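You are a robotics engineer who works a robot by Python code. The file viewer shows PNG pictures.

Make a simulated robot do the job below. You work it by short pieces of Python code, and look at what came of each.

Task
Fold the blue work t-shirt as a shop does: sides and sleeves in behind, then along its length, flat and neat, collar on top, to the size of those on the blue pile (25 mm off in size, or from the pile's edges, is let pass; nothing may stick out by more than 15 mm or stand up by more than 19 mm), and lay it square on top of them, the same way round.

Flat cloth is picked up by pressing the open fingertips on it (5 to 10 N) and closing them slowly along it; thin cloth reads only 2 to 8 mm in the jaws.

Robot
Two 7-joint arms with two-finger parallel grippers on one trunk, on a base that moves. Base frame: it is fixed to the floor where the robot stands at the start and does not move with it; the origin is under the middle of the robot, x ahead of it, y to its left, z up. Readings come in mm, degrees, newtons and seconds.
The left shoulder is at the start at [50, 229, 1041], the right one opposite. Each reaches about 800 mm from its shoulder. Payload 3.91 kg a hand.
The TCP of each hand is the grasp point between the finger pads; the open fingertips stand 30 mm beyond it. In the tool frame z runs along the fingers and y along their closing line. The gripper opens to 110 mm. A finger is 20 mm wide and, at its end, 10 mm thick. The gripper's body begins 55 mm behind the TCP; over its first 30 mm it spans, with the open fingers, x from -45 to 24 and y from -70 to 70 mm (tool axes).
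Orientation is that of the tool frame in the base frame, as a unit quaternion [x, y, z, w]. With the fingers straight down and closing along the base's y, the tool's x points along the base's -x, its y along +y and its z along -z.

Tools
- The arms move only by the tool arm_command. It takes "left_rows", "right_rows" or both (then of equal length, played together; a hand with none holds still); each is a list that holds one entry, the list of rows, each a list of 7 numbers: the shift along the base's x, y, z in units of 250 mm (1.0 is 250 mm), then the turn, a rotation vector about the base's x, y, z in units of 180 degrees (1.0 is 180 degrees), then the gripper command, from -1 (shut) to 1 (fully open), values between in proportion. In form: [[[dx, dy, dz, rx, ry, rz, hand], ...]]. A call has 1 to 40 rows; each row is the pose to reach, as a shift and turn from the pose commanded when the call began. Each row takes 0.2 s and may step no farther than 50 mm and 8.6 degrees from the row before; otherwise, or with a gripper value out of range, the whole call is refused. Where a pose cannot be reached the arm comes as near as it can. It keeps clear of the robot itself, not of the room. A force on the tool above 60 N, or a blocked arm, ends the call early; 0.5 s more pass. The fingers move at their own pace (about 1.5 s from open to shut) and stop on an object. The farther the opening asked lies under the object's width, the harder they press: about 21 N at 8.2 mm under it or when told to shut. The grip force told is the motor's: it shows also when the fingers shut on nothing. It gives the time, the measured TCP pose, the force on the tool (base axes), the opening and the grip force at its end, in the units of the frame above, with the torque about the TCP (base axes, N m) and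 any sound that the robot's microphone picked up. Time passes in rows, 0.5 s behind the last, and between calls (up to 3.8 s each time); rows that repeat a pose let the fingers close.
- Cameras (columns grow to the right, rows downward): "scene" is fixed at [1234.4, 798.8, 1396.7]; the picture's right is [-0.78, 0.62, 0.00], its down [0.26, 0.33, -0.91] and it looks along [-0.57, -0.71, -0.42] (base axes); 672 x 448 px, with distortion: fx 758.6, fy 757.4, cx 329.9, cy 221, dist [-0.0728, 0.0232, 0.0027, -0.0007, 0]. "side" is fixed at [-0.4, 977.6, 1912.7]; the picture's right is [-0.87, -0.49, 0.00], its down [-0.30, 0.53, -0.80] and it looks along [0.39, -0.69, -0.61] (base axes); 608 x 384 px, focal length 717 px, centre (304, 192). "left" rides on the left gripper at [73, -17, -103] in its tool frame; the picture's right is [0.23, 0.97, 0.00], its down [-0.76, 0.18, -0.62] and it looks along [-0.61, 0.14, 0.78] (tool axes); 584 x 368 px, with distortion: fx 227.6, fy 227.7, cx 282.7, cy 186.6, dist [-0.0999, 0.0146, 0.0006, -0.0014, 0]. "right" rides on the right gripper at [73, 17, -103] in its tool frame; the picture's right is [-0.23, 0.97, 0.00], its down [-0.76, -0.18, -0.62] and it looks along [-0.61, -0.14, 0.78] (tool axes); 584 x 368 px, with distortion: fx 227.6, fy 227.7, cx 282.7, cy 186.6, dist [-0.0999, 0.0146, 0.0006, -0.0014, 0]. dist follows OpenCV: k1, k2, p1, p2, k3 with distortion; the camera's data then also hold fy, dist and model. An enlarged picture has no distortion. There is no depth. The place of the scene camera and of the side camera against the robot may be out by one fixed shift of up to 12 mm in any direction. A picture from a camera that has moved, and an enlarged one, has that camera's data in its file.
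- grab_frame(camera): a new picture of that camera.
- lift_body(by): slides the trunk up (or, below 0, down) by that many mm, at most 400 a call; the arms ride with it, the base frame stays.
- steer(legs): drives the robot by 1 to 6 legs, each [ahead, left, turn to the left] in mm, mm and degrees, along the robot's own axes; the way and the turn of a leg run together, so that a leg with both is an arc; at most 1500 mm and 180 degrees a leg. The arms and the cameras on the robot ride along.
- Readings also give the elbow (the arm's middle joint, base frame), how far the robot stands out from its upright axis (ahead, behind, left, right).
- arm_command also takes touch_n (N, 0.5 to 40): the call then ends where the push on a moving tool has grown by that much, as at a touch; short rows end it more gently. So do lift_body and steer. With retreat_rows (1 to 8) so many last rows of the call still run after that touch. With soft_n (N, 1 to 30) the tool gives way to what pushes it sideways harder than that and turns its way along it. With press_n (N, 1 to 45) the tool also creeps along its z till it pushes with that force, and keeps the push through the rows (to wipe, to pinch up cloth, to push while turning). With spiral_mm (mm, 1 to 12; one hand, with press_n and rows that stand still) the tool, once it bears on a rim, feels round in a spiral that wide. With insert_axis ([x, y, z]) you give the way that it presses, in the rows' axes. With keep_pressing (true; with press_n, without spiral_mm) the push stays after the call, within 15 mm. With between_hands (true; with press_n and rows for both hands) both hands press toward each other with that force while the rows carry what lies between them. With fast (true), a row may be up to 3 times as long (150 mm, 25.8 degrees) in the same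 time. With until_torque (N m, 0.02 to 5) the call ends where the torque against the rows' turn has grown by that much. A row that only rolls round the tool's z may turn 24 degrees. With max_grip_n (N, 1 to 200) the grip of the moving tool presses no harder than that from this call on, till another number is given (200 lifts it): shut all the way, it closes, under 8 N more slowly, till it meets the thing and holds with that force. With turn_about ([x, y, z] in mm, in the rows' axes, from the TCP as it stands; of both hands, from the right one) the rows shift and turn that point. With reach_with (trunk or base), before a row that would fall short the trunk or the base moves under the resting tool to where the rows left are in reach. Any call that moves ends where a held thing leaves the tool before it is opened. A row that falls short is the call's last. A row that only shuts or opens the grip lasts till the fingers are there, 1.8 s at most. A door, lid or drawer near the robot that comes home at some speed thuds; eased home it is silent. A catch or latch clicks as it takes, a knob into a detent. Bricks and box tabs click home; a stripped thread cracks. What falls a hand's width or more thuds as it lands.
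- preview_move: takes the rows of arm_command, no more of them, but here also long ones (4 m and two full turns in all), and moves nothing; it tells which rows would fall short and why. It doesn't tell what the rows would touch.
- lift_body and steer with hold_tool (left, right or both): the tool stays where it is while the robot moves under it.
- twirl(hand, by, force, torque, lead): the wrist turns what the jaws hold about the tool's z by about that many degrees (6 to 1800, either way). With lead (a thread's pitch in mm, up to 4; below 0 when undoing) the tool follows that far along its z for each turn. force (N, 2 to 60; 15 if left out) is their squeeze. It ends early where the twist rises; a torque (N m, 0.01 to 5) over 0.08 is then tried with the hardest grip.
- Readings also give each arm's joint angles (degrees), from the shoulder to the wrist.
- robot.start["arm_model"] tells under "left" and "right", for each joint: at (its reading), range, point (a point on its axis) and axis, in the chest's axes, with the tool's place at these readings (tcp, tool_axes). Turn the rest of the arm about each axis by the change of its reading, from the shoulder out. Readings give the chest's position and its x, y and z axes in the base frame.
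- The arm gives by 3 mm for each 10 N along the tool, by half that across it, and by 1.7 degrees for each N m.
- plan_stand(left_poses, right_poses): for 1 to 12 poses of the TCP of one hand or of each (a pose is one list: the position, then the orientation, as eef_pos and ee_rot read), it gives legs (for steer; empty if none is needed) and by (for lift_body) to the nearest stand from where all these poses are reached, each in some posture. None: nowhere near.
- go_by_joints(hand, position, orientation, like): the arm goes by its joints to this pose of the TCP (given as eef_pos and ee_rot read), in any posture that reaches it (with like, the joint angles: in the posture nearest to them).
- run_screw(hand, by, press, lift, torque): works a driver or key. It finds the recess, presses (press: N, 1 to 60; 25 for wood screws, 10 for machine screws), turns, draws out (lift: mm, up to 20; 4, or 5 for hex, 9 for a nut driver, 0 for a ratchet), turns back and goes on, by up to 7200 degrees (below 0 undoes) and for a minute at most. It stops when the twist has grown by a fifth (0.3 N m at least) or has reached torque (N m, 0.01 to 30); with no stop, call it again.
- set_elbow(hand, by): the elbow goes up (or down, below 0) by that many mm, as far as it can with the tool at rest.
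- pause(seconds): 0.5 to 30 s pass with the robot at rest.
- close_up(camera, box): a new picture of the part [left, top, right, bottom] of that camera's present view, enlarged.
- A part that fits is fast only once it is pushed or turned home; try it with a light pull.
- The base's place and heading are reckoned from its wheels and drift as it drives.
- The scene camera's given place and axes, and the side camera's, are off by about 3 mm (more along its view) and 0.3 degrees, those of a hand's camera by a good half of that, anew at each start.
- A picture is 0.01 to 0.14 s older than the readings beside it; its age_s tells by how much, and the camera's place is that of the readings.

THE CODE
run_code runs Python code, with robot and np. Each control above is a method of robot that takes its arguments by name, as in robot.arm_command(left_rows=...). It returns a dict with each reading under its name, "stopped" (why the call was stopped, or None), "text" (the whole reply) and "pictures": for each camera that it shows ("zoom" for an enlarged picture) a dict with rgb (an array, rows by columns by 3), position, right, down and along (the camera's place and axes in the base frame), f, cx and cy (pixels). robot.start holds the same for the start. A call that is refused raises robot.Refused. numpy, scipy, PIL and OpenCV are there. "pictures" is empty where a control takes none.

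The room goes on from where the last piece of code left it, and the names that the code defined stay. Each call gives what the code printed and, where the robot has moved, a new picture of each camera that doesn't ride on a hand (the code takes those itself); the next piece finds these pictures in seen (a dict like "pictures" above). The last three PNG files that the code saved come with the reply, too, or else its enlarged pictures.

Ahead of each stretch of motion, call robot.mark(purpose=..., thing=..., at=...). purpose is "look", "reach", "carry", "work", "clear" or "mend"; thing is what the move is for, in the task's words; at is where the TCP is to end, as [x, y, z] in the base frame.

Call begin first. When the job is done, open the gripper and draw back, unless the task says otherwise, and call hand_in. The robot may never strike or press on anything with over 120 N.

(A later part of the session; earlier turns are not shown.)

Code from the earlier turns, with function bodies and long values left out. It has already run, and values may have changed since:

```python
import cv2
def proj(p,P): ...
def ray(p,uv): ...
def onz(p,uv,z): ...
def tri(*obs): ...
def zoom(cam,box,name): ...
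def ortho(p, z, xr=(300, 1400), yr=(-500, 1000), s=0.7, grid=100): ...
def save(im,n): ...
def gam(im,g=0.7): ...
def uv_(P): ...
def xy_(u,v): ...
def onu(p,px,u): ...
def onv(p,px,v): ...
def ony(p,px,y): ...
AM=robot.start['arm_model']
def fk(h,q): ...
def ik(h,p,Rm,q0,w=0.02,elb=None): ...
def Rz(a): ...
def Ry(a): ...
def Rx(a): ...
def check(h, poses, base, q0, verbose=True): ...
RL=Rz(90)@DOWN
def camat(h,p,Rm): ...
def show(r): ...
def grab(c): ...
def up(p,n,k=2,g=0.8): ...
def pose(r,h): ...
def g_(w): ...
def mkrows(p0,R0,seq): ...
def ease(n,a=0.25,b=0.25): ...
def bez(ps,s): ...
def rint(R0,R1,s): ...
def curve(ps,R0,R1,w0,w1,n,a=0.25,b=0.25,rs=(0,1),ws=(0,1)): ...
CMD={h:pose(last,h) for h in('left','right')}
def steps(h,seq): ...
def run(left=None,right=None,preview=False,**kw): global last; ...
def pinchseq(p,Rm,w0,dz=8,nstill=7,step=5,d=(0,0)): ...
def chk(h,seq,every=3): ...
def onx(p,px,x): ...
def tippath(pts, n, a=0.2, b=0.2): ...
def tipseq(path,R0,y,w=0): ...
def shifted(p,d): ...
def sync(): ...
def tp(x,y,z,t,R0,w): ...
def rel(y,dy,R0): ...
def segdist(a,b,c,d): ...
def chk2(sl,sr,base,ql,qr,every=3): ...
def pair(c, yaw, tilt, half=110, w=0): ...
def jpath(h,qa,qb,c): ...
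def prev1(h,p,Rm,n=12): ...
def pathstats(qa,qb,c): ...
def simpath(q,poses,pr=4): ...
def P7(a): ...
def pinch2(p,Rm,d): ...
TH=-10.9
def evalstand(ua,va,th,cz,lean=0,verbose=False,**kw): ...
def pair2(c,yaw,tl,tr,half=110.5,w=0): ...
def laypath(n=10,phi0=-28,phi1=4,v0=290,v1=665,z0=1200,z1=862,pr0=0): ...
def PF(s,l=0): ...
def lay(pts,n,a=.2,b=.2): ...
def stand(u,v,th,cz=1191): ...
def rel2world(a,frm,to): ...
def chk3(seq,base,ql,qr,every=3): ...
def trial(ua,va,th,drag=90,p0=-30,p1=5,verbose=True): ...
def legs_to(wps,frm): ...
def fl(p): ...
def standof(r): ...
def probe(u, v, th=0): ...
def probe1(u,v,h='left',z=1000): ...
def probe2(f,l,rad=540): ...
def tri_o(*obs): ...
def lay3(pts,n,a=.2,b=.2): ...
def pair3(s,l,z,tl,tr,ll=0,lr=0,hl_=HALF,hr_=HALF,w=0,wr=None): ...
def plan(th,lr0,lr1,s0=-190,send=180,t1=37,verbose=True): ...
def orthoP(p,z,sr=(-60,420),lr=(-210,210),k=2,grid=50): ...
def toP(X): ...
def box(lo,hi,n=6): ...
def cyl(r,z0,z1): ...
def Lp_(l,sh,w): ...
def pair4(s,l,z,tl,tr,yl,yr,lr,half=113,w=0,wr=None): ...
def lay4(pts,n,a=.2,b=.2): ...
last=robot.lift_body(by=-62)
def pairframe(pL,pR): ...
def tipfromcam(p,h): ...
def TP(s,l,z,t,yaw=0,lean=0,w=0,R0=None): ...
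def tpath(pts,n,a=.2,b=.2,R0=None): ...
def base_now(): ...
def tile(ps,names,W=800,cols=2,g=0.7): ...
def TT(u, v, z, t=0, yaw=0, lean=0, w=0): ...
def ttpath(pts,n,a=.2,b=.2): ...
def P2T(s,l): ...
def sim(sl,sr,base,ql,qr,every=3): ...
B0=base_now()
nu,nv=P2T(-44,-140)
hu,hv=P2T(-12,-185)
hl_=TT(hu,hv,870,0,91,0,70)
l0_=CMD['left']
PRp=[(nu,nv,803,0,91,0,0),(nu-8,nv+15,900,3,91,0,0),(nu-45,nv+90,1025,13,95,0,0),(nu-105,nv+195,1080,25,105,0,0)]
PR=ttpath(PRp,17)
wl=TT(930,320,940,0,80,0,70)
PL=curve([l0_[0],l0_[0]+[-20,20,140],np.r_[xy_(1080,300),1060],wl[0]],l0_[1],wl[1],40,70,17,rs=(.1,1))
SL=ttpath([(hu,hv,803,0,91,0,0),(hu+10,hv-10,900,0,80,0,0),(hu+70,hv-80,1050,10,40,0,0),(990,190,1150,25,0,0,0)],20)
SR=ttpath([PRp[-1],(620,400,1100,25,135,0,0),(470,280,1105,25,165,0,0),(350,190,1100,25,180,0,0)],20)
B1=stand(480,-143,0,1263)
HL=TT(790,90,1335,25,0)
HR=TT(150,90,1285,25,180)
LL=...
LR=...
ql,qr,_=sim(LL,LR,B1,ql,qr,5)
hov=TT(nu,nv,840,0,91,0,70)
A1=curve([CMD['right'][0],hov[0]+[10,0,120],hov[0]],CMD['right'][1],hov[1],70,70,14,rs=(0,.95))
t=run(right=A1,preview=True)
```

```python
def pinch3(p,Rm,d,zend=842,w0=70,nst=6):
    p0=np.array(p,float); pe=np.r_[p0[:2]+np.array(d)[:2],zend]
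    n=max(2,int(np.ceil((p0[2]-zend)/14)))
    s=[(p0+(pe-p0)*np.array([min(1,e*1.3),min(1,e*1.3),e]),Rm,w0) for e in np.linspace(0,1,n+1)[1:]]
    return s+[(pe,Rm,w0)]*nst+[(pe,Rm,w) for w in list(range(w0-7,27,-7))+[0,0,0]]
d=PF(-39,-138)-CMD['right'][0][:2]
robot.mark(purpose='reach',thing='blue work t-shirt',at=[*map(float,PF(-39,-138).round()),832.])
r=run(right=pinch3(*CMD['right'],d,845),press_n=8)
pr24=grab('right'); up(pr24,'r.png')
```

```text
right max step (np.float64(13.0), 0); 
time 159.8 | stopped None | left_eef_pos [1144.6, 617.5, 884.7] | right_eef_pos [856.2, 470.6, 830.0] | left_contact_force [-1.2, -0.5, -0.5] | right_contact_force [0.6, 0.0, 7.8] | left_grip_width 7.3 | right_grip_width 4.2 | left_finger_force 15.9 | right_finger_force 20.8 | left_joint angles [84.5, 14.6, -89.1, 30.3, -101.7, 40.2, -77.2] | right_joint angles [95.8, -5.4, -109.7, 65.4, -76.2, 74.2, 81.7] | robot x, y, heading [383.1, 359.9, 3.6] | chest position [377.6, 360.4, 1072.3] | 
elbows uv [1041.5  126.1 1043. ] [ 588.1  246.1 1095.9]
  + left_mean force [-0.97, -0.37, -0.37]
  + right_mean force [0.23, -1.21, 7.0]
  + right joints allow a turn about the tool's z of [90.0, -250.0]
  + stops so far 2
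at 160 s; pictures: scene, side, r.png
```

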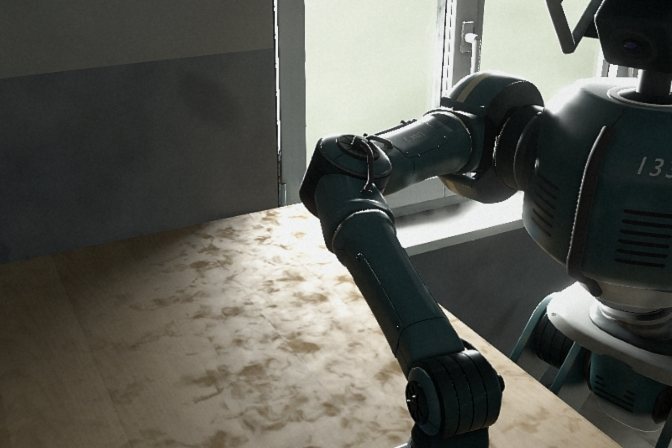

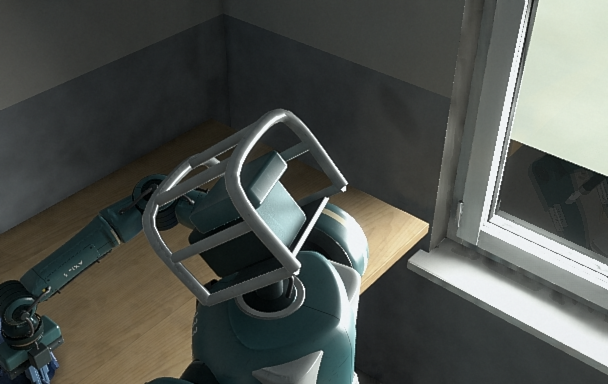

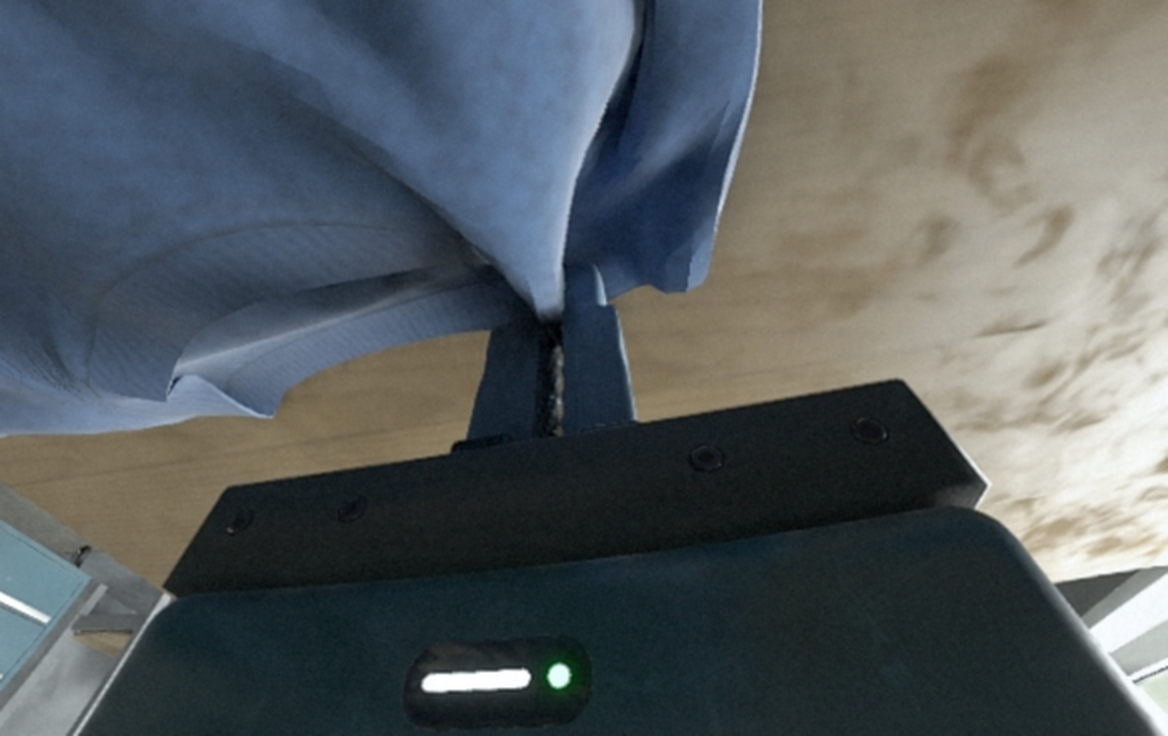

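```python
sync()
nu,nv=uv_(CMD['right'][0])[:2]
PRp=[(nu,nv,801,0,91,0,0),(nu-8,nv+15,900,3,91,0,0),(nu-45,nv+90,1025,13,95,0,0),(nu-105,nv+190,1075,25,105,0,0)]
PR=ttpath(PRp,19,.35,.2)
l0_=CMD['left']
wl=TT(935,330,955,0,80,0,70)
PL=[(l0_[0]+[0,0,5],l0_[1],22),(l0_[0]+[1,1,12],l0_[1],38)]
PL+=curve([PL[-1][0],PL[-1][0]+[-10,15,140],np.r_[xy_(1090,300),1070],wl[0]],l0_[1],wl[1],42,70,17,a=.15,rs=(.05,1))
t=run(PL,PR,preview=True)
if 'every row is in reach' in t:
    robot.mark(purpose='mend',thing='blue work t-shirt',at=[float(x) for x in PR[-1][0].round()])
    r=run(PL,PR)
    pl25=grab('left'); pr25=grab('right'); up(pl25,'l.png'); up(pr25,'r.png')
    save(gam(orthoP(pl25,806,sr=(-120,200),lr=(-300,100),k=2.5,grid=20),0.7),'o.png')
```

```text
left max step (np.float64(28.7), np.float64(6.5)); right max step (np.float64(28.7), np.float64(3.4)); every row is in reach
left max step (np.float64(28.7), np.float64(6.5)); right max step (np.float64(28.7), np.float64(3.4)); 
time 164.1 | stopped None | left_eef_pos [893.7, 526.6, 984.3] | right_eef_pos [1010.4, 334.0, 1098.0] | left_contact_force [-0.2, -0.2, -0.4] | right_contact_force [0.1, 0.0, -0.9] | left_grip_width 68.1 | right_grip_width 4.2 | left_finger_force 0.1 | right_finger_force 21.0 | left_joint angles [101.5, 27.7, -89.1, 79.3, -81.1, 98.2, 28.1] | right_joint angles [117.6, 4.6, -104.2, 49.2, -82.8, 86.5, 41.7] | robot x, y, heading [383.1, 359.9, 3.6] | chest position [378.2, 360.5, 1072.4] | 
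elbows uv [1100.6   84.5 1129. ] [ 529.5  232.1 1212. ]
  + left joints allow a turn about the tool's z of [200.0, -140.0]
  + right joints allow a turn about the tool's z of [130.0, -210.0]
  + stops so far 2
at 165 s; pictures: scene, side, l.png, r.png, o.png
```

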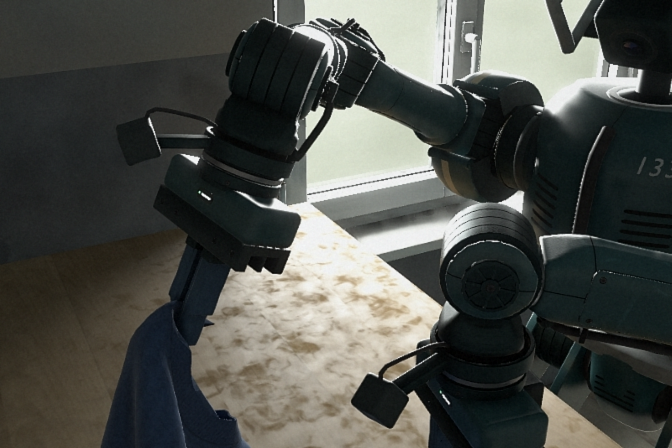

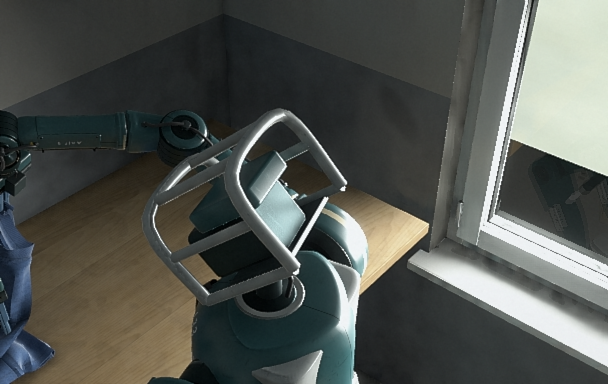

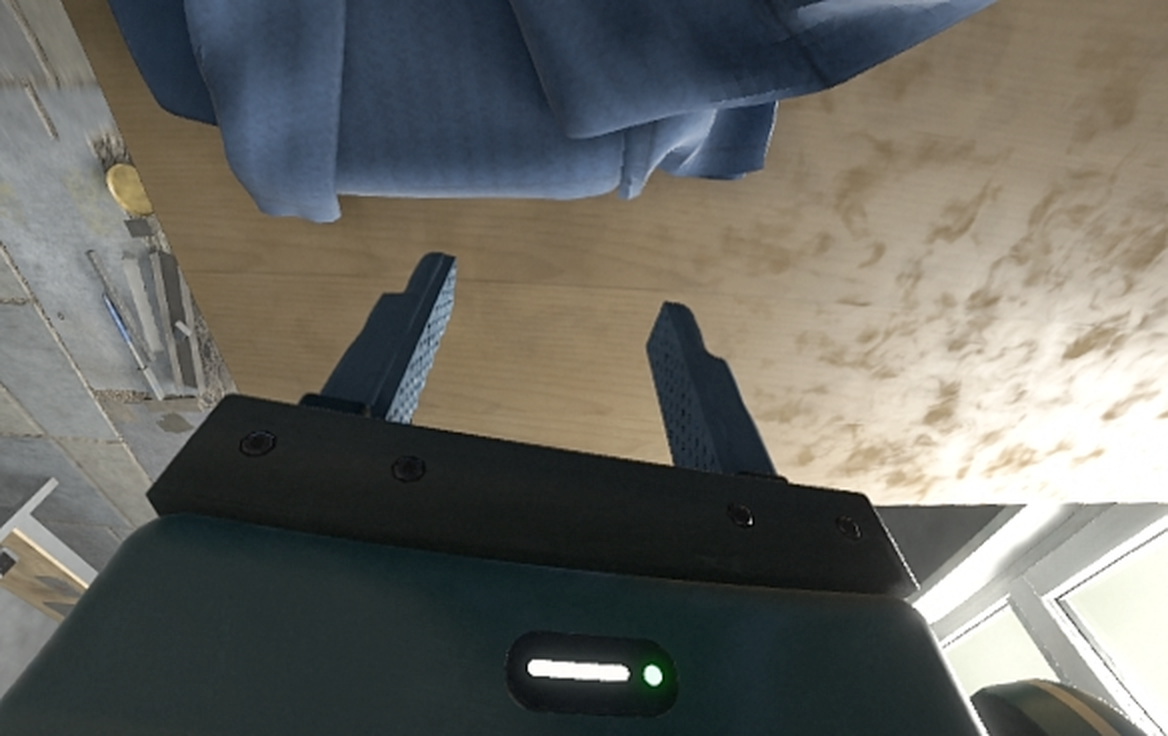

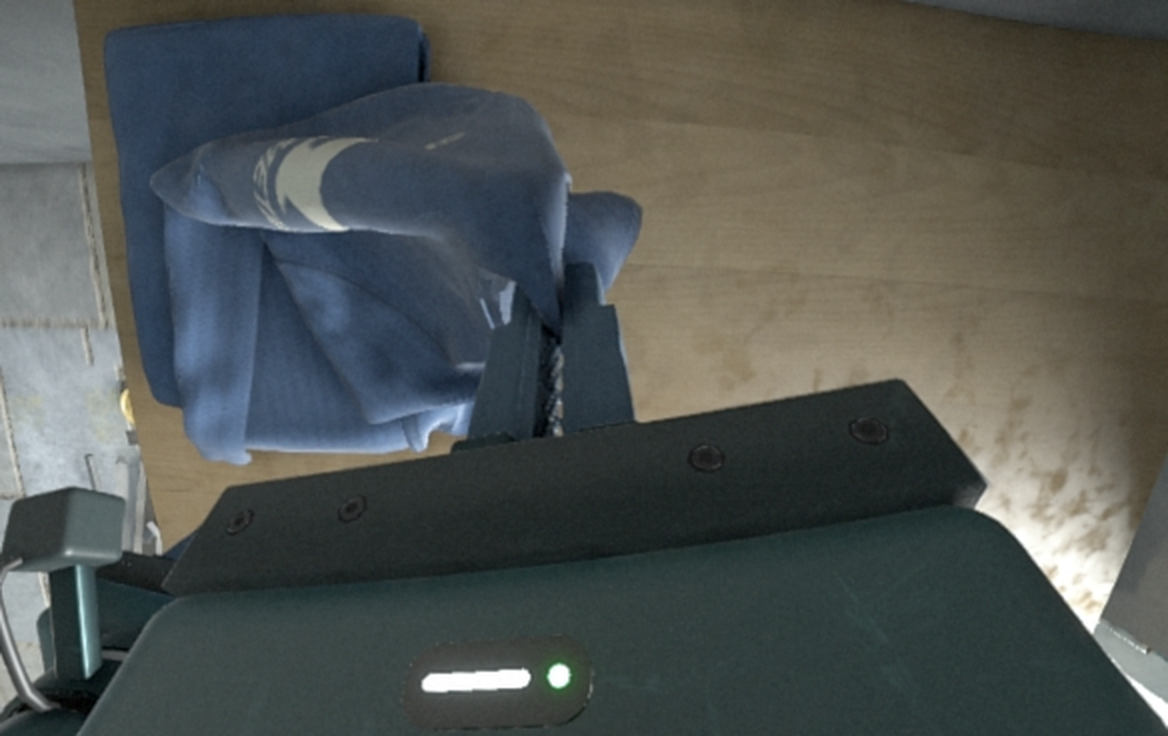

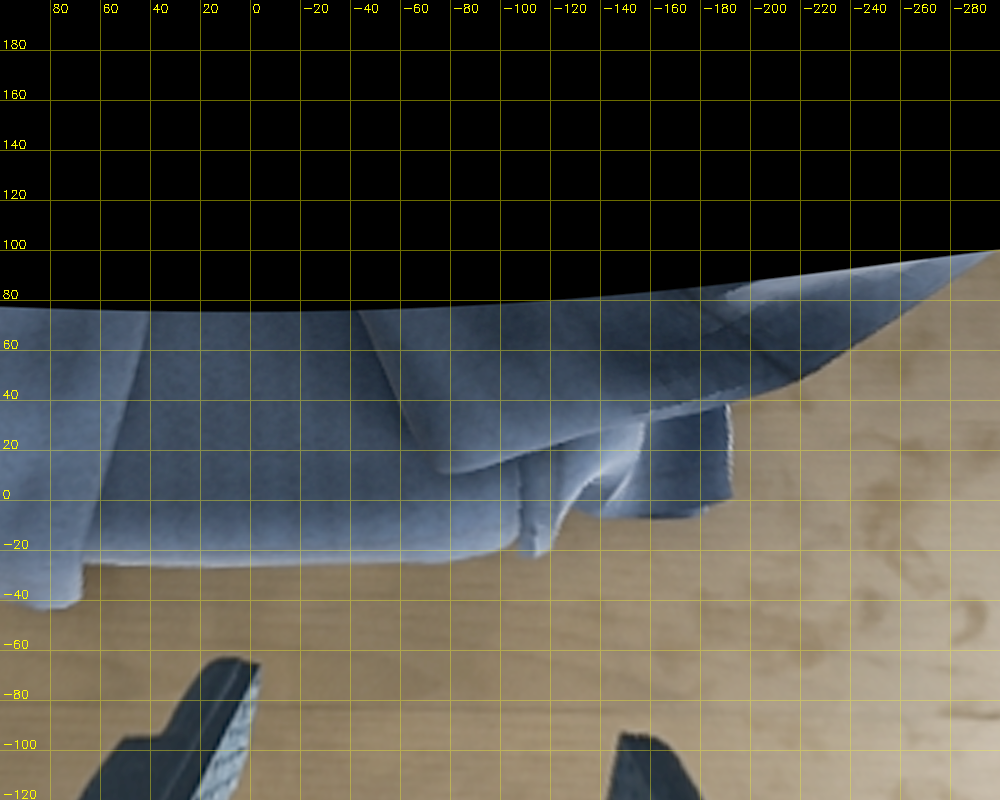

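```python
hu,hv=P2T(6,-172)
hl_=TT(hu,hv,850,0,91,0,70)
PL=curve([CMD['left'][0],np.r_[xy_(hu+10,hv-25),960],hl_[0]],CMD['left'][1],hl_[1],70,70,8)
PR2=[PRp[-1],(735,540,1125,38,105,0,0)]
PR=ttpath(PR2,6)
PR+=[PR[-1]]*2
sim(PL,PR,base_now(),last['left_joint angles'],last['right_joint angles'],4)
t=run(PL,PR,preview=True)
if 'every row is in reach' in t:
    robot.mark(purpose='mend',thing='blue work t-shirt',at=[float(x) for x in hl_[0].round()])
    r=run(PL,PR)
    pl26=grab('left'); pr26=grab('right'); up(pl26,'l.png'); up(pr26,'r.png')
    save(gam(orthoP(pl26,804,sr=(-80,100),lr=(-280,-40),k=4,grid=20),0.7),'o.png')
```

```text
3 L [869. 332. 947.] [ 98.  21. -91.  81. -83.  94.  41.] e0 el [1070.  109. 1116.] | R [ 745.  510. 1135.] [ 121.    8. -106.   52.  -88.   81.   41.] e0 el [ 509.  228. 1226.] gap 192
 7 L [839. 350. 880.] [ 92.  15. -94.  75. -87.  87.  47.] e0 el [1042.  128. 1083.] | R [ 735.  522. 1149.] [ 122.    9. -106.   52.  -90.   79.   41.] e0 el [ 502.  227. 1230.] gap 211
left max step (np.float64(25.6), np.float64(1.8)); right max step (np.float64(14.4), np.float64(2.7)); every row is in reach
left max step (np.float64(25.6), np.float64(1.8)); right max step (np.float64(14.4), np.float64(2.7)); 
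time 168.7 | stopped None | left_eef_pos [895.2, 428.7, 879.1] | right_eef_pos [1043.1, 293.3, 1144.9] | left_contact_force [-0.4, -0.1, 0.0] | right_contact_force [-0.1, 0.1, -1.3] | left_grip_width 68.1 | right_grip_width 4.2 | left_finger_force 0.1 | right_finger_force 21.2 | left_joint angles [92.1, 14.2, -93.8, 74.7, -87.3, 87.6, 47.3] | right_joint angles [121.5, 9.4, -106.4, 52.6, -90.3, 79.3, 40.9] | robot x, y, heading [383.1, 359.9, 3.6] | chest position [378.3, 360.4, 1072.5] | 
elbows uv [1040.2  128.5 1082.1] [ 501.1  227.6 1229.1]
  + left joints allow a turn about the tool's z of [220.0, -120.0]
  + right joints allow a turn about the tool's z of [130.0, -210.0]
  + stops so far 2
at 169 s; pictures: scene, side, l.png, r.png, o.png
```

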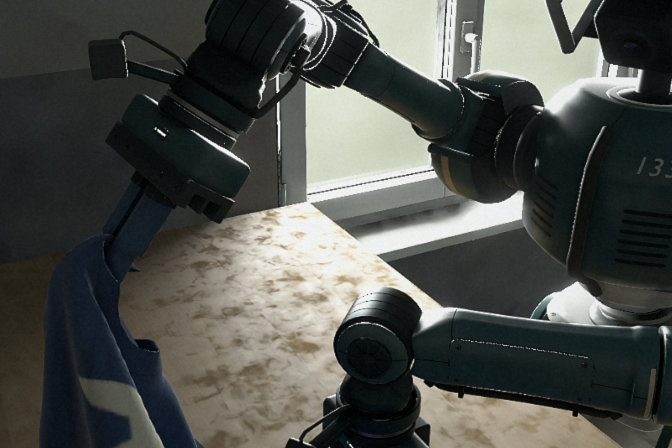

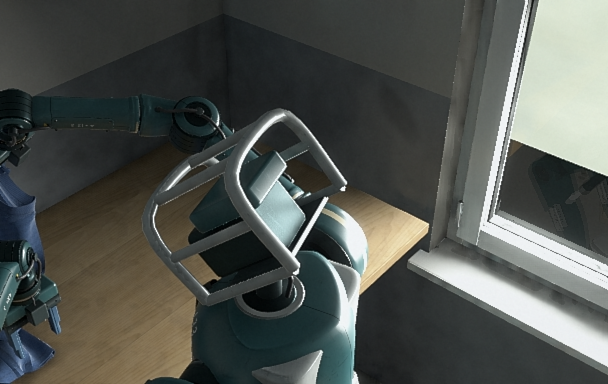

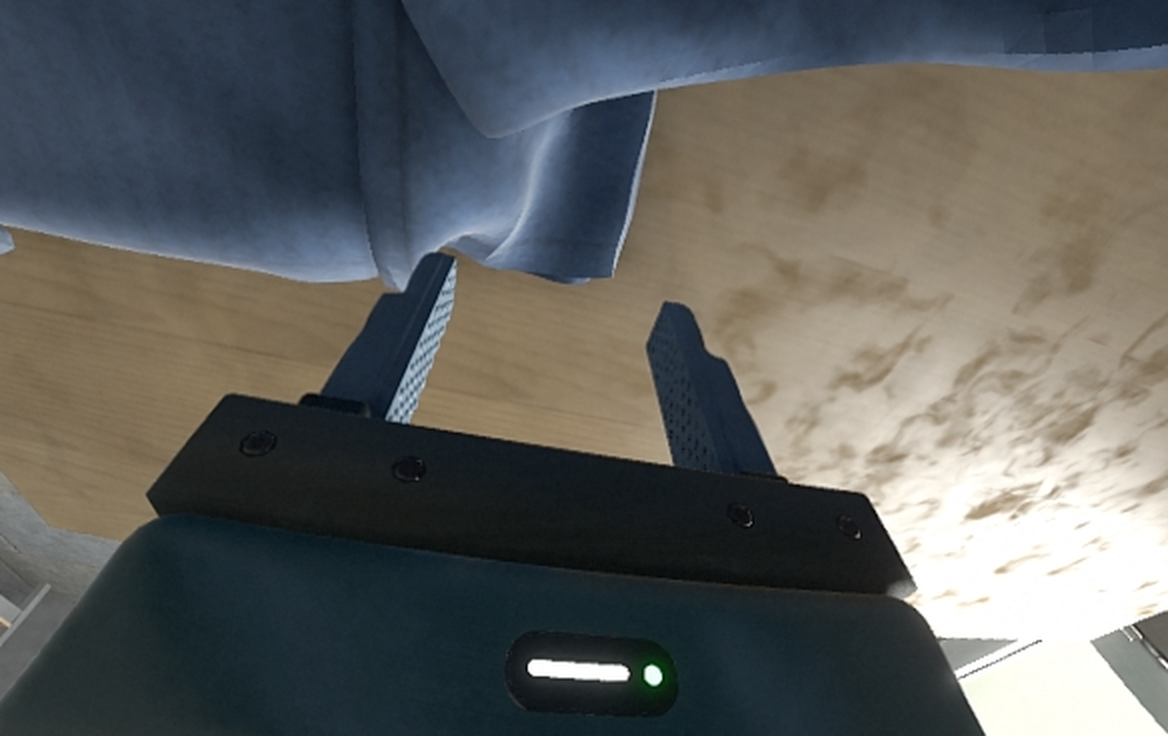

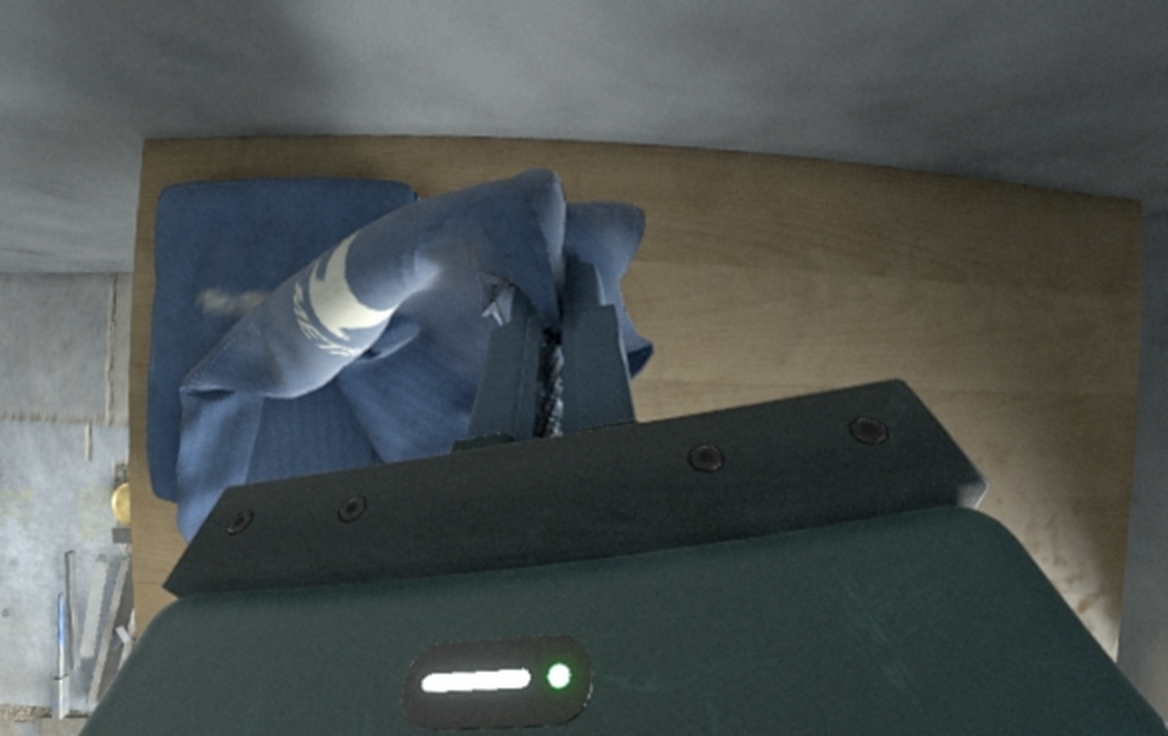

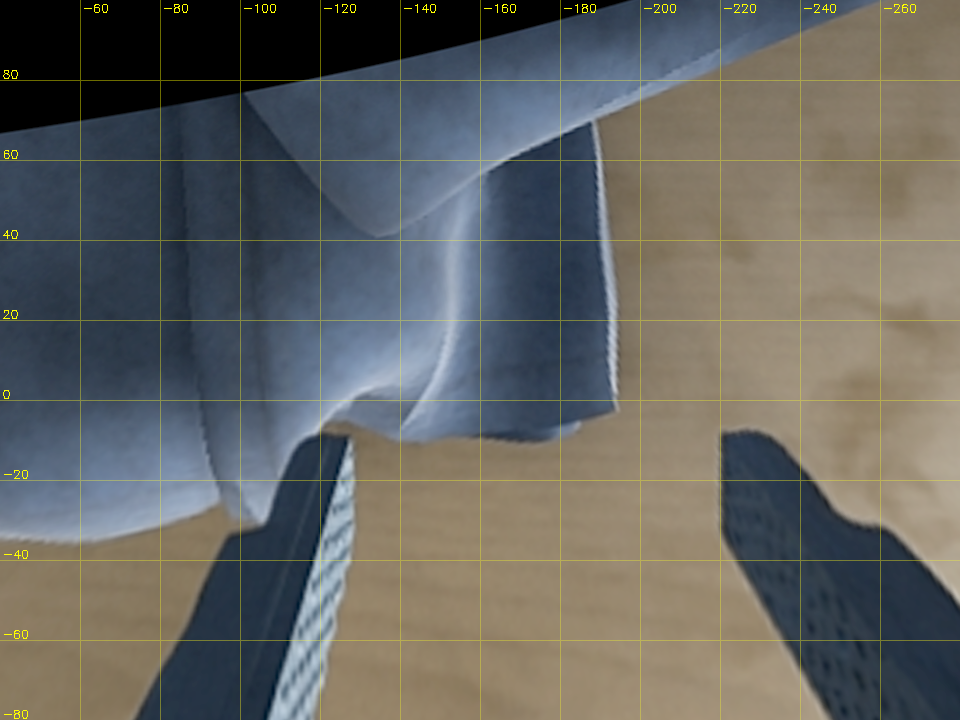

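```python
tg=PF(11,-171); d=tg-CMD['left'][0][:2]
robot.mark(purpose='reach',thing='blue work t-shirt',at=[*map(float,tg.round()),833.])
r=run(left=pinch3(*CMD['left'],d,848),press_n=8)
pl27=grab('left'); up(pl27,'l.png')
```

```text
left max step (np.float64(10.9), 0); 
time 175.1 | stopped None | left_eef_pos [900.3, 430.3, 833.0] | right_eef_pos [1042.1, 293.6, 1145.3] | left_contact_force [-0.8, 1.3, 8.1] | right_contact_force [0.0, 0.0, -1.2] | left_grip_width 7.5 | right_grip_width 4.2 | left_finger_force 15.1 | right_finger_force 21.5 | left_joint angles [87.7, 13.2, -96.0, 72.2, -90.3, 83.5, 46.2] | right_joint angles [121.5, 9.4, -106.4, 52.7, -90.3, 79.3, 40.9] | robot x, y, heading [383.1, 359.9, 3.6] | chest position [377.6, 360.5, 1072.5] | 
elbows uv [1035.4  130.5 1058.1] [ 501.1  227.6 1229.1]
  + left_mean force [-0.28, 1.28, 6.43]
  + right_mean force [-0.05, 0.01, -1.23]
  + left joints allow a turn about the tool's z of [210.0, -120.0]
  + stops so far 2
at 175 s; pictures: scene, side, l.png
```

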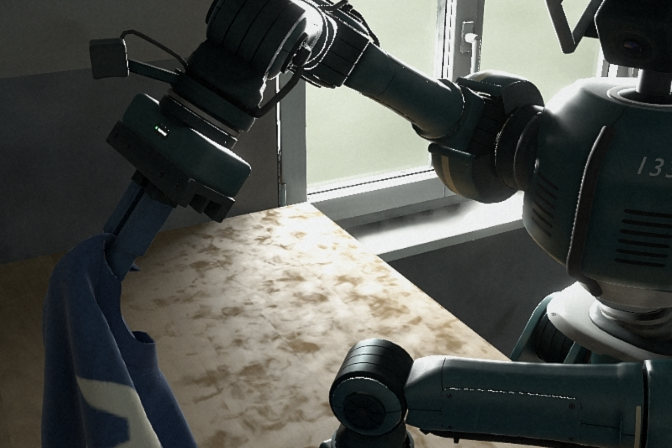

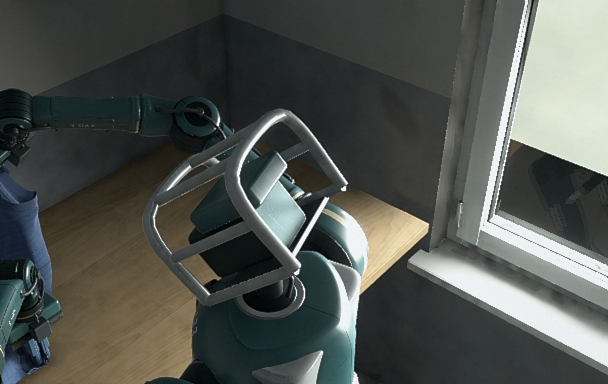

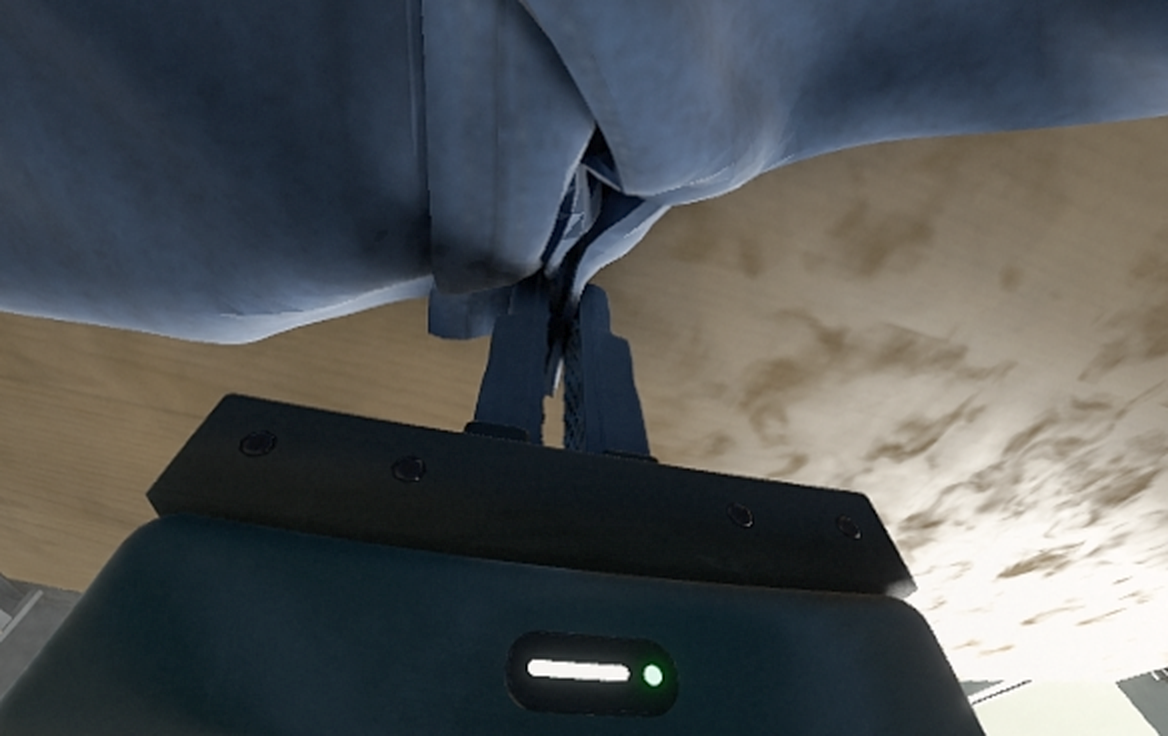

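```python
sync()
Bn=base_now(); Bh=(Bn[0],Bn[1],Bn[2],Bn[3]+195)
S3=stand(560,-144,0,Bh[3])
def tocur(x,frm,to): return rel2world(x,frm,to)
HLn=TT(800,150,1340,12,0); HRn=TT(165,150,1298,12,180)
HLc=rel2world(HLn,S3,Bh); HRc=rel2world(HRn,S3,Bh)
print(uv_(HLc[0]),uv_(HRc[0]),np.linalg.norm(HLc[0]-HRc[0]))
a0=(CMD['left'][0]+[0,0,195],CMD['left'][1]); b0=(CMD['right'][0]+[0,0,195],CMD['right'][1])
SL=curve([a0[0],a0[0]+[-30,40,200],HLc[0]],a0[1],HLc[1],0,0,20,rs=(0,.9))
SR=curve([b0[0],(b0[0]+HRc[0])/2+[10,-30,0],HRc[0]],b0[1],HRc[1],0,0,20,rs=(0,.9))
print([round(float(np.linalg.norm(a[0]-b[0]))) for a,b in zip(SL,SR)])
ql,qr,_=sim(SL,SR,Bh,last['left_joint angles'],last['right_joint angles'],4)
LL=ttpath([(800,150,1340,12,0,0,0),(800,175,1290,14,0,0,0),(800,380,1080,26,0,0,0),(800,570,870,38,0,0,0),(800,580,828,38,0,0,0)],22)
LR=ttpath([(165,150,1298,12,180,0,0),(165,175,1250,14,180,0,0),(165,380,1040,26,180,0,0),(165,545,860,38,180,0,0),(165,555,825,38,180,0,0)],22)
print('lay');ql,qr,_=sim(LL,LR,S3,ql,qr,4)
print(legs_to([S3[:3]],(last['robot x, y, heading'])))
```

```text
[ 978.7   74.  1369.3] [ 364.   233.  1327.3] 636.3874605929942
[367, 361, 352, 342, 335, 335, 342, 356, 375, 399, 426, 455, 487, 519, 552, 582, 606, 623, 633, 636]
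 3 L [ 851.  343. 1077.] [ 93.  17. -94.  79. -89.  88.  40.] e0 el [1052.  122. 1280.] | R [ 692.  494. 1339.] [ 125.   21. -105.   68.  -89.   80.   34.] e0 el [ 438.  224. 1431.] gap 229
 7 L [ 882.  289. 1184.] [103.  27. -88.  95. -83.  97.  23.] e0 el [1098.   84. 1333.] | R [ 590.  426. 1336.] [ 130.   43. -103.   91.  -82.   85.    8.] e0 el [ 321.  191. 1418.] gap 311
11 L [ 920.  208. 1274.] [112.  40. -79. 109. -74. 106.   5.] e0 el [1144.   24. 1365.] | R [ 491.  349. 1332.] [ 135.   62. -100.  104.  -74.   98.  -21.] e0 el [ 240.  142. 1382.] gap 448
15 L [ 961.  115. 1344.] [122.  53. -70. 117. -61. 114. -16.] e0 el [1179.  -50. 1380.] | R [ 400.  268. 1329.] [ 146.   77. -102.  112.  -68.  114.  -50.] e0 el [ 191.   87. 1340.] gap 525
19 L [ 979.   74. 1369.] [137.  59. -80. 118. -52. 114. -21.] e0 el [1185. -103. 1400.] | R [ 378.  246. 1323.] [ 169.   82. -123.  116.  -66.  114.  -53.] e22 el [ 175.   58. 1323.] gap 536
lay
 3 L [ 800.  175. 1308.] [130.  63. -84. 125. -63. 106. -23.] e0 el [1056.   26. 1371.] | R [ 165.  173. 1270.] [ 167.   89. -127.  121.  -75.  111.  -55.] e0 el [  21.  -77. 1286.] gap 541
 7 L [ 800.  276. 1196.] [114.  62. -95. 124. -90.  87. -28.] e0 el [1054.   54. 1331.] | R [ 165.  266. 1166.] [ 152.   84. -140.  118.  -90.   81.  -58.] e0 el [  24.  -60. 1298.] gap 568
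11 L [ 800.  385. 1087.] [  99.   53. -103.  108. -110.   67.  -31.] e0 el [1027.  104. 1294.] | R [ 165.  368. 1065.] [ 127.   66. -143.  102.  -95.   47.  -54.] e0 el [  52.   25. 1337.] gap 612
15 L [800. 499. 977.] [  84.   38. -106.   77. -122.   46.  -33.] e0 el [ 965.  160. 1235.] | R [165. 472. 963.] [ 100.   48. -138.   75.  -96.   22.  -51.] e0 el [ 110.  123. 1291.] gap 636
19 L [800. 558. 869.] [  69.   19. -104.   38. -112.   28.  -51.] e0 el [ 872.  185. 1158.] | R [165. 533. 865.] [  71.   33. -114.   36.  -72.   19.  -88.] e0 el [ 180.  160. 1172.] gap 618
21 L [800. 562. 852.] [  66.   15. -101.   29. -107.   26.  -59.] e0 el [ 850.  184. 1142.] | R [165. 537. 849.] [  66.   28. -107.   26.  -67.   21.  -99.] e0 el [ 200.  162. 1149.] gap 599
[[-19.5, -113.5, -14.5]]
at 175 s; pictures: none, as the robot has not moved
```

```python
HLn=TT(800,175,1325,25,0); HRn=TT(163,175,1283,25,180,-8)
HLc=rel2world(HLn,S3,Bh); HRc=rel2world(HRn,S3,Bh)
SL=curve([a0[0],a0[0]+[-30,40,200],HLc[0]],a0[1],HLc[1],0,0,20,rs=(0,.9))
SR=curve([b0[0],(b0[0]+HRc[0])/2+[10,-30,0],HRc[0]],b0[1],HRc[1],0,0,20,rs=(0,.9))
ql,qr,w=sim(SL,SR,Bh,last['left_joint angles'],last['right_joint angles'],5)
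tipd=lambda a,b: float(np.linalg.norm(a[0]+30*a[1][:,2]-b[0]-30*b[1][:,2]))
print(w,tipd(SL[-1],SR[-1]))
if w<2:
    robot.mark(purpose='mend',thing='blue work t-shirt',at=[float(x) for x in HLc[0].round()])
    last=robot.lift_body(by=195); show(last); sync()
    a0=CMD['left']; b0=CMD['right']
    SL=curve([a0[0],a0[0]+[-30,40,200],HLc[0]],a0[1],HLc[1],0,0,20,rs=(0,.9))
    SR=curve([b0[0],(b0[0]+HRc[0])/2+[10,-30,0],HRc[0]],b0[1],HRc[1],0,0,20,rs=(0,.9))
    t=run(SL,SR,preview=True)
    if 'every row is in reach' in t: r=run(SL,SR)
```

```text
4 L [ 857.  335. 1100.] [ 96.  19. -94.  83. -90.  89.  38.] e0 el [1061.  116. 1296.] | R [ 669.  482. 1335.] [ 126.   25. -106.   75.  -90.   81.   30.] e0 el [ 413.  218. 1434.] gap 234
 9 L [ 900.  259. 1223.] [109.  33. -87. 106. -86.  99.  17.] e0 el [1121.   54. 1358.] | R [ 544.  397. 1326.] [ 135.   51. -106.  103.  -86.   88.   -1.] e0 el [ 281.  166. 1411.] gap 352
14 L [ 954.  152. 1316.] [120.  53. -74. 124. -75. 106. -11.] e0 el [1179.  -45. 1374.] | R [ 426.  302. 1315.] [ 144.   75. -103.  121.  -82.  104.  -39.] e0 el [ 195.   94. 1343.] gap 520
19 L [ 983.   92. 1352.] [126.  62. -67. 126. -65. 112. -19.] e0 el [1196.  -95. 1369.] | R [ 371.  251. 1310.] [150.  88. -99. 127. -80. 114. -51.] e0 el [ 170.   56. 1292.] gap 540
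0.0013941507467159133 638.383113811761
time 178.9 | stopped the arm was blocked (the scanner: something stands in the trunk's way); the commanded pose is now the measured one | left_eef_pos [900.4, 429.7, 991.2] | right_eef_pos [1043.1, 293.7, 1307.1] | left_contact_force [-0.1, 0.0, -0.8] | right_contact_force [0.0, 0.0, -1.6] | left_grip_width 7.2 | right_grip_width 4.2 | left_finger_force 14.0 | right_finger_force 20.5 | left_joint angles [87.5, 13.2, -96.1, 72.1, -90.2, 83.3, 46.0] | right_joint angles [122.0, 9.0, -107.6, 52.2, -89.1, 78.8, 40.6] | robot x, y, heading [383.1, 359.9, 3.6] | chest position [378.4, 360.5, 1233.8] | 
elbows uv [1035.5  130.6 1218.1] [ 502.6  226.  1393. ]
  + stops so far 3
left max step (np.float64(32.1), np.float64(6.0)); right max step (np.float64(30.3), np.float64(6.6)); every row is in reach
left max step (np.float64(32.1), np.float64(6.0)); right max step (np.float64(30.3), np.float64(6.6)); 
time 183.6 | stopped None | left_eef_pos [667.8, 618.2, 1352.6] | right_eef_pos [707.6, -11.8, 1309.9] | left_contact_force [0.0, -3.0, -1.7] | right_contact_force [0.0, 1.9, -0.8] | left_grip_width 6.9 | right_grip_width 4.0 | left_finger_force 13.4 | right_finger_force 21.2 | left_joint angles [141.0, 60.2, -80.9, 120.3, -61.3, 109.5, -23.6] | right_joint angles [167.4, 83.4, -114.5, 121.9, -76.4, 115.1, -51.8] | robot x, y, heading [383.1, 359.9, 3.6] | chest position [377.9, 360.3, 1235.7] | 
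elbows uv [1186.5 -116.5 1370.9] [ 174.1   57.2 1286.8]
  + left joints allow a turn about the tool's z of [150.0, -200.0]
  + right joints allow a turn about the tool's z of [220.0, -120.0]
  + stops so far 3
at 184 s; pictures: scene, side
```

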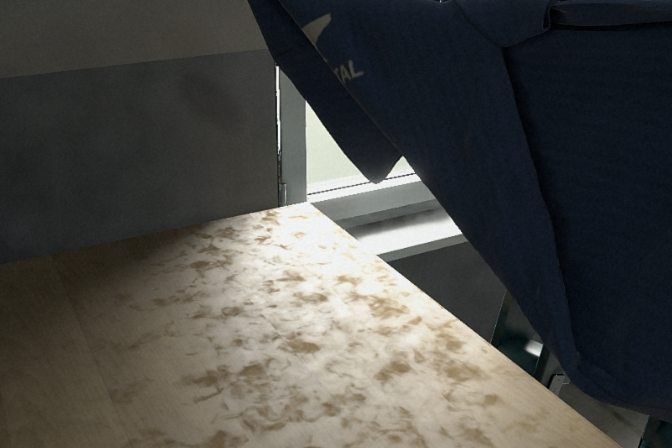

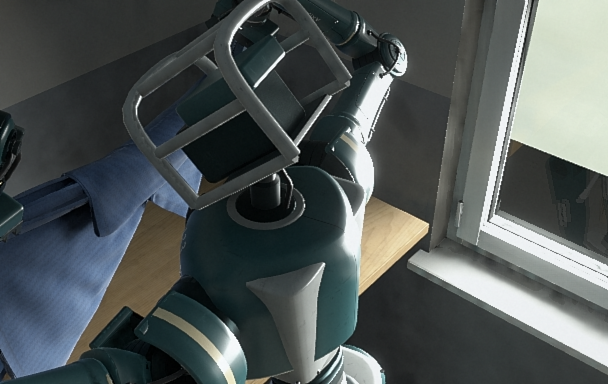

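```python
pl28=grab('left'); pr28=grab('right'); sc28=grab('scene'); sd28=zoom('side',[0,100,240,384],'z2.png')
save(tile([pl28,pr28],['left','right'],W=900),'o1.png')
save(gam(cv2.resize(sc28['rgb'],None,fx=2,fy=2,interpolation=cv2.INTER_CUBIC),0.5),'o2.png')
save(gam(cv2.resize(sd28['rgb'],None,fx=2,fy=2,interpolation=cv2.INTER_CUBIC),0.7),'o3.png')
```

```text
at 185 s; pictures: o1.png, o2.png, o3.png
```

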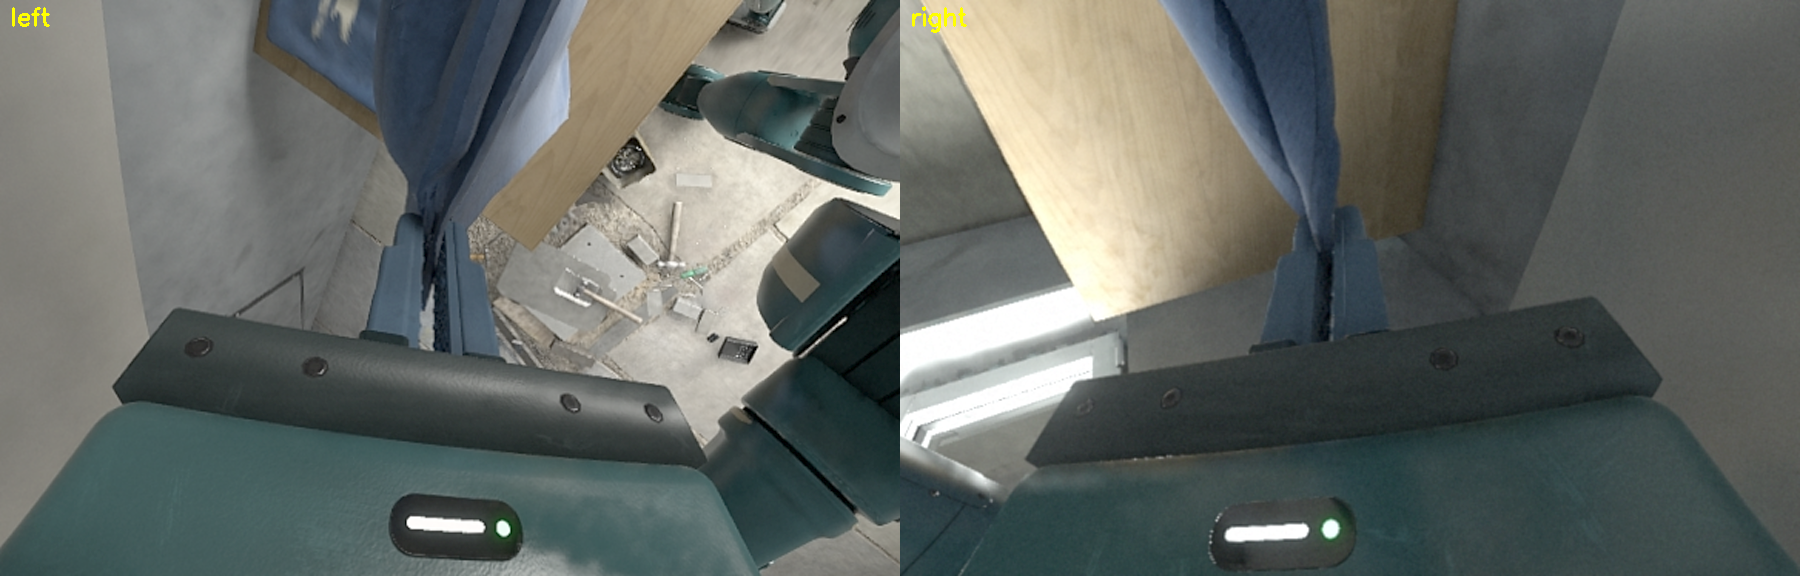

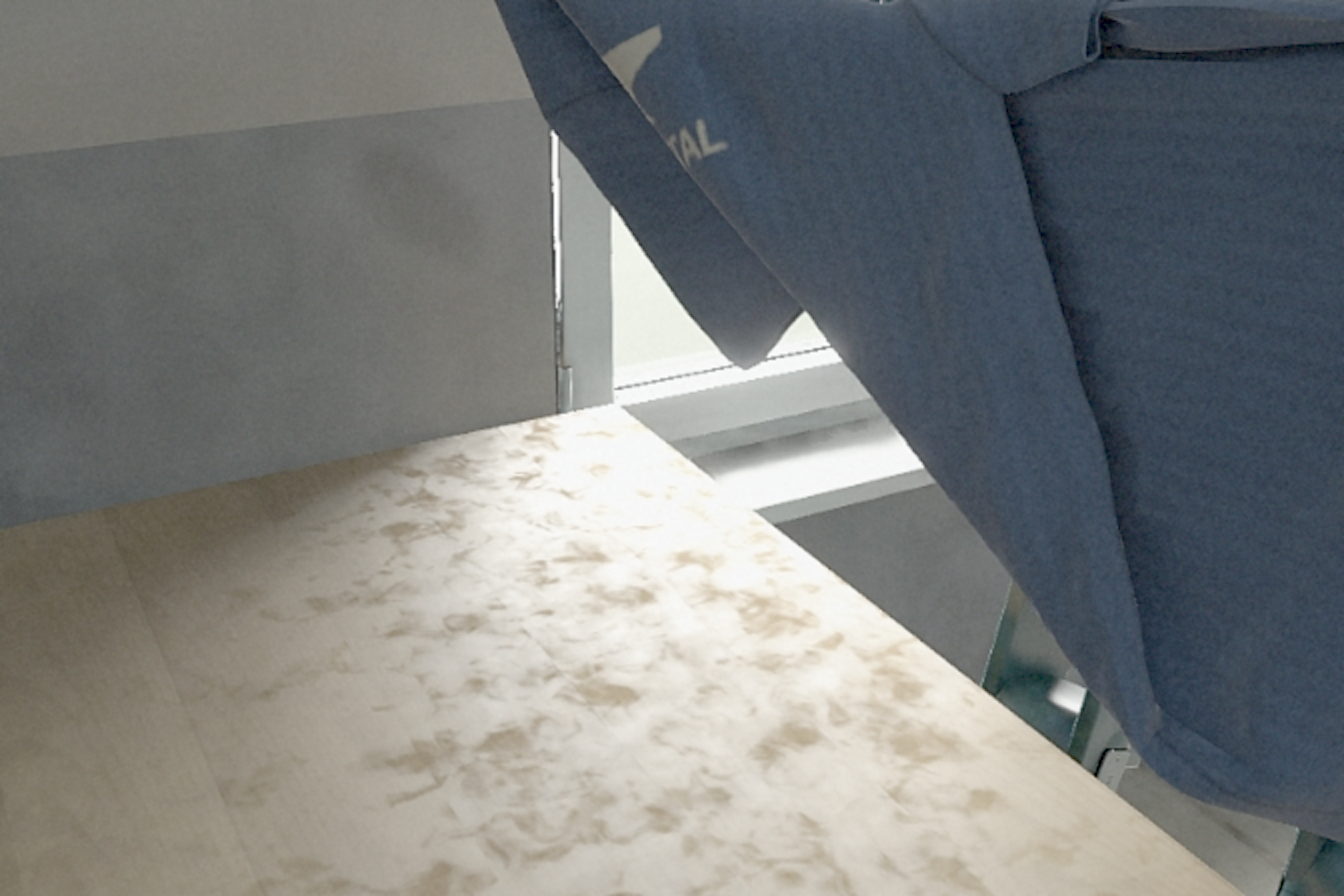

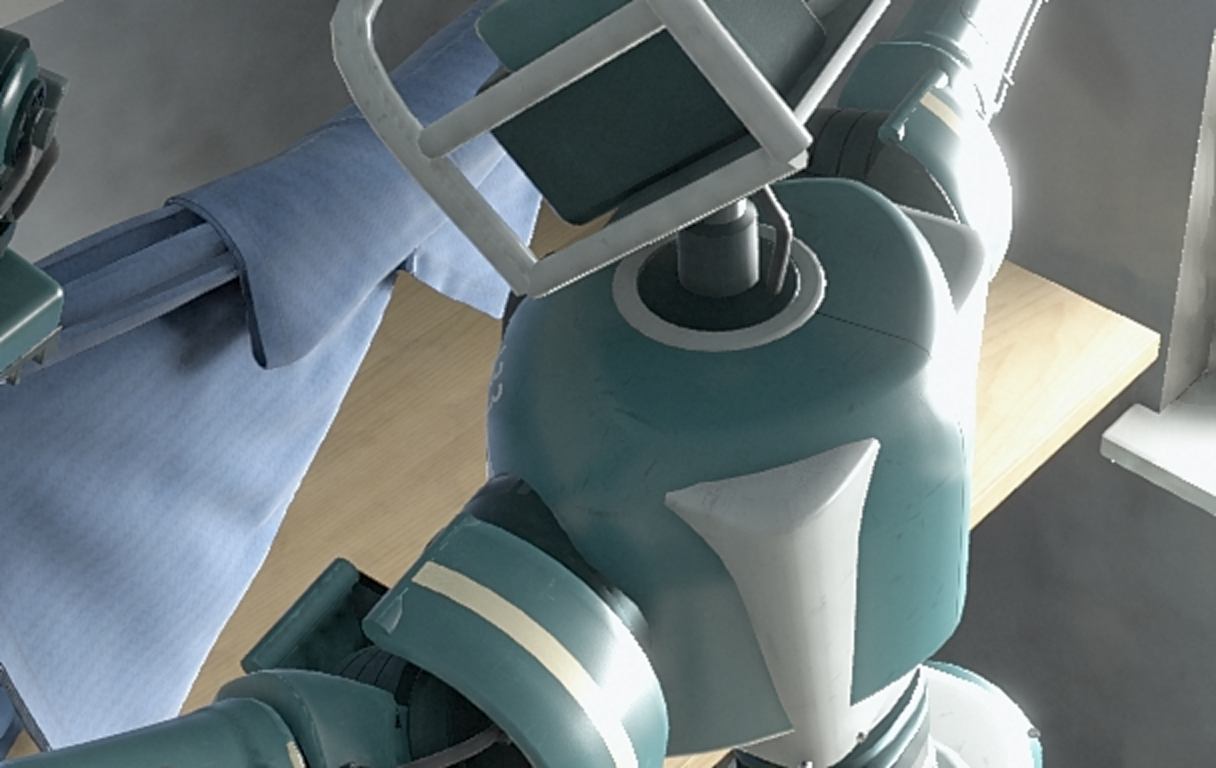

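```python
S3=stand(560,-146,0,1235)
lg=legs_to([S3[:3]],last['robot x, y, heading']); print(lg)
robot.mark(purpose='mend',thing='blue work t-shirt',at=[float(x) for x in HLn[0].round()])
last=robot.steer(legs=lg); show(last); sync()
print(uv_(np.r_[last['robot x, y, heading'][:2],0]),uv_(CMD['left'][0]),uv_(CMD['right'][0]))
```

```text
[[-21.5, -113.3, -14.5]]
time 186.8 | stopped None | left_eef_pos [695.0, 427.3, 1352.4] | right_eef_pos [574.3, -192.7, 1309.6] | left_contact_force [-0.5, -2.5, -1.0] | right_contact_force [0.3, 1.6, -0.9] | left_grip_width 6.9 | right_grip_width 4.0 | left_finger_force 13.0 | right_finger_force 21.1 | left_joint angles [140.9, 60.3, -80.9, 120.3, -61.3, 109.6, -23.6] | right_joint angles [167.3, 83.4, -114.4, 121.9, -76.4, 115.1, -51.9] | robot x, y, heading [351.7, 249.7, -10.8] | chest position [349.4, 250.7, 1235.8] | 
elbows uv [1049.9    4.6 1370.1] [  26.8  -82.6 1287. ]
  + stops so far 3
[ 560.6 -149.     0. ] [ 799.9  154.5 1352.4] [ 168.3  153.2 1309.6]
at 187 s; pictures: scene, side
```

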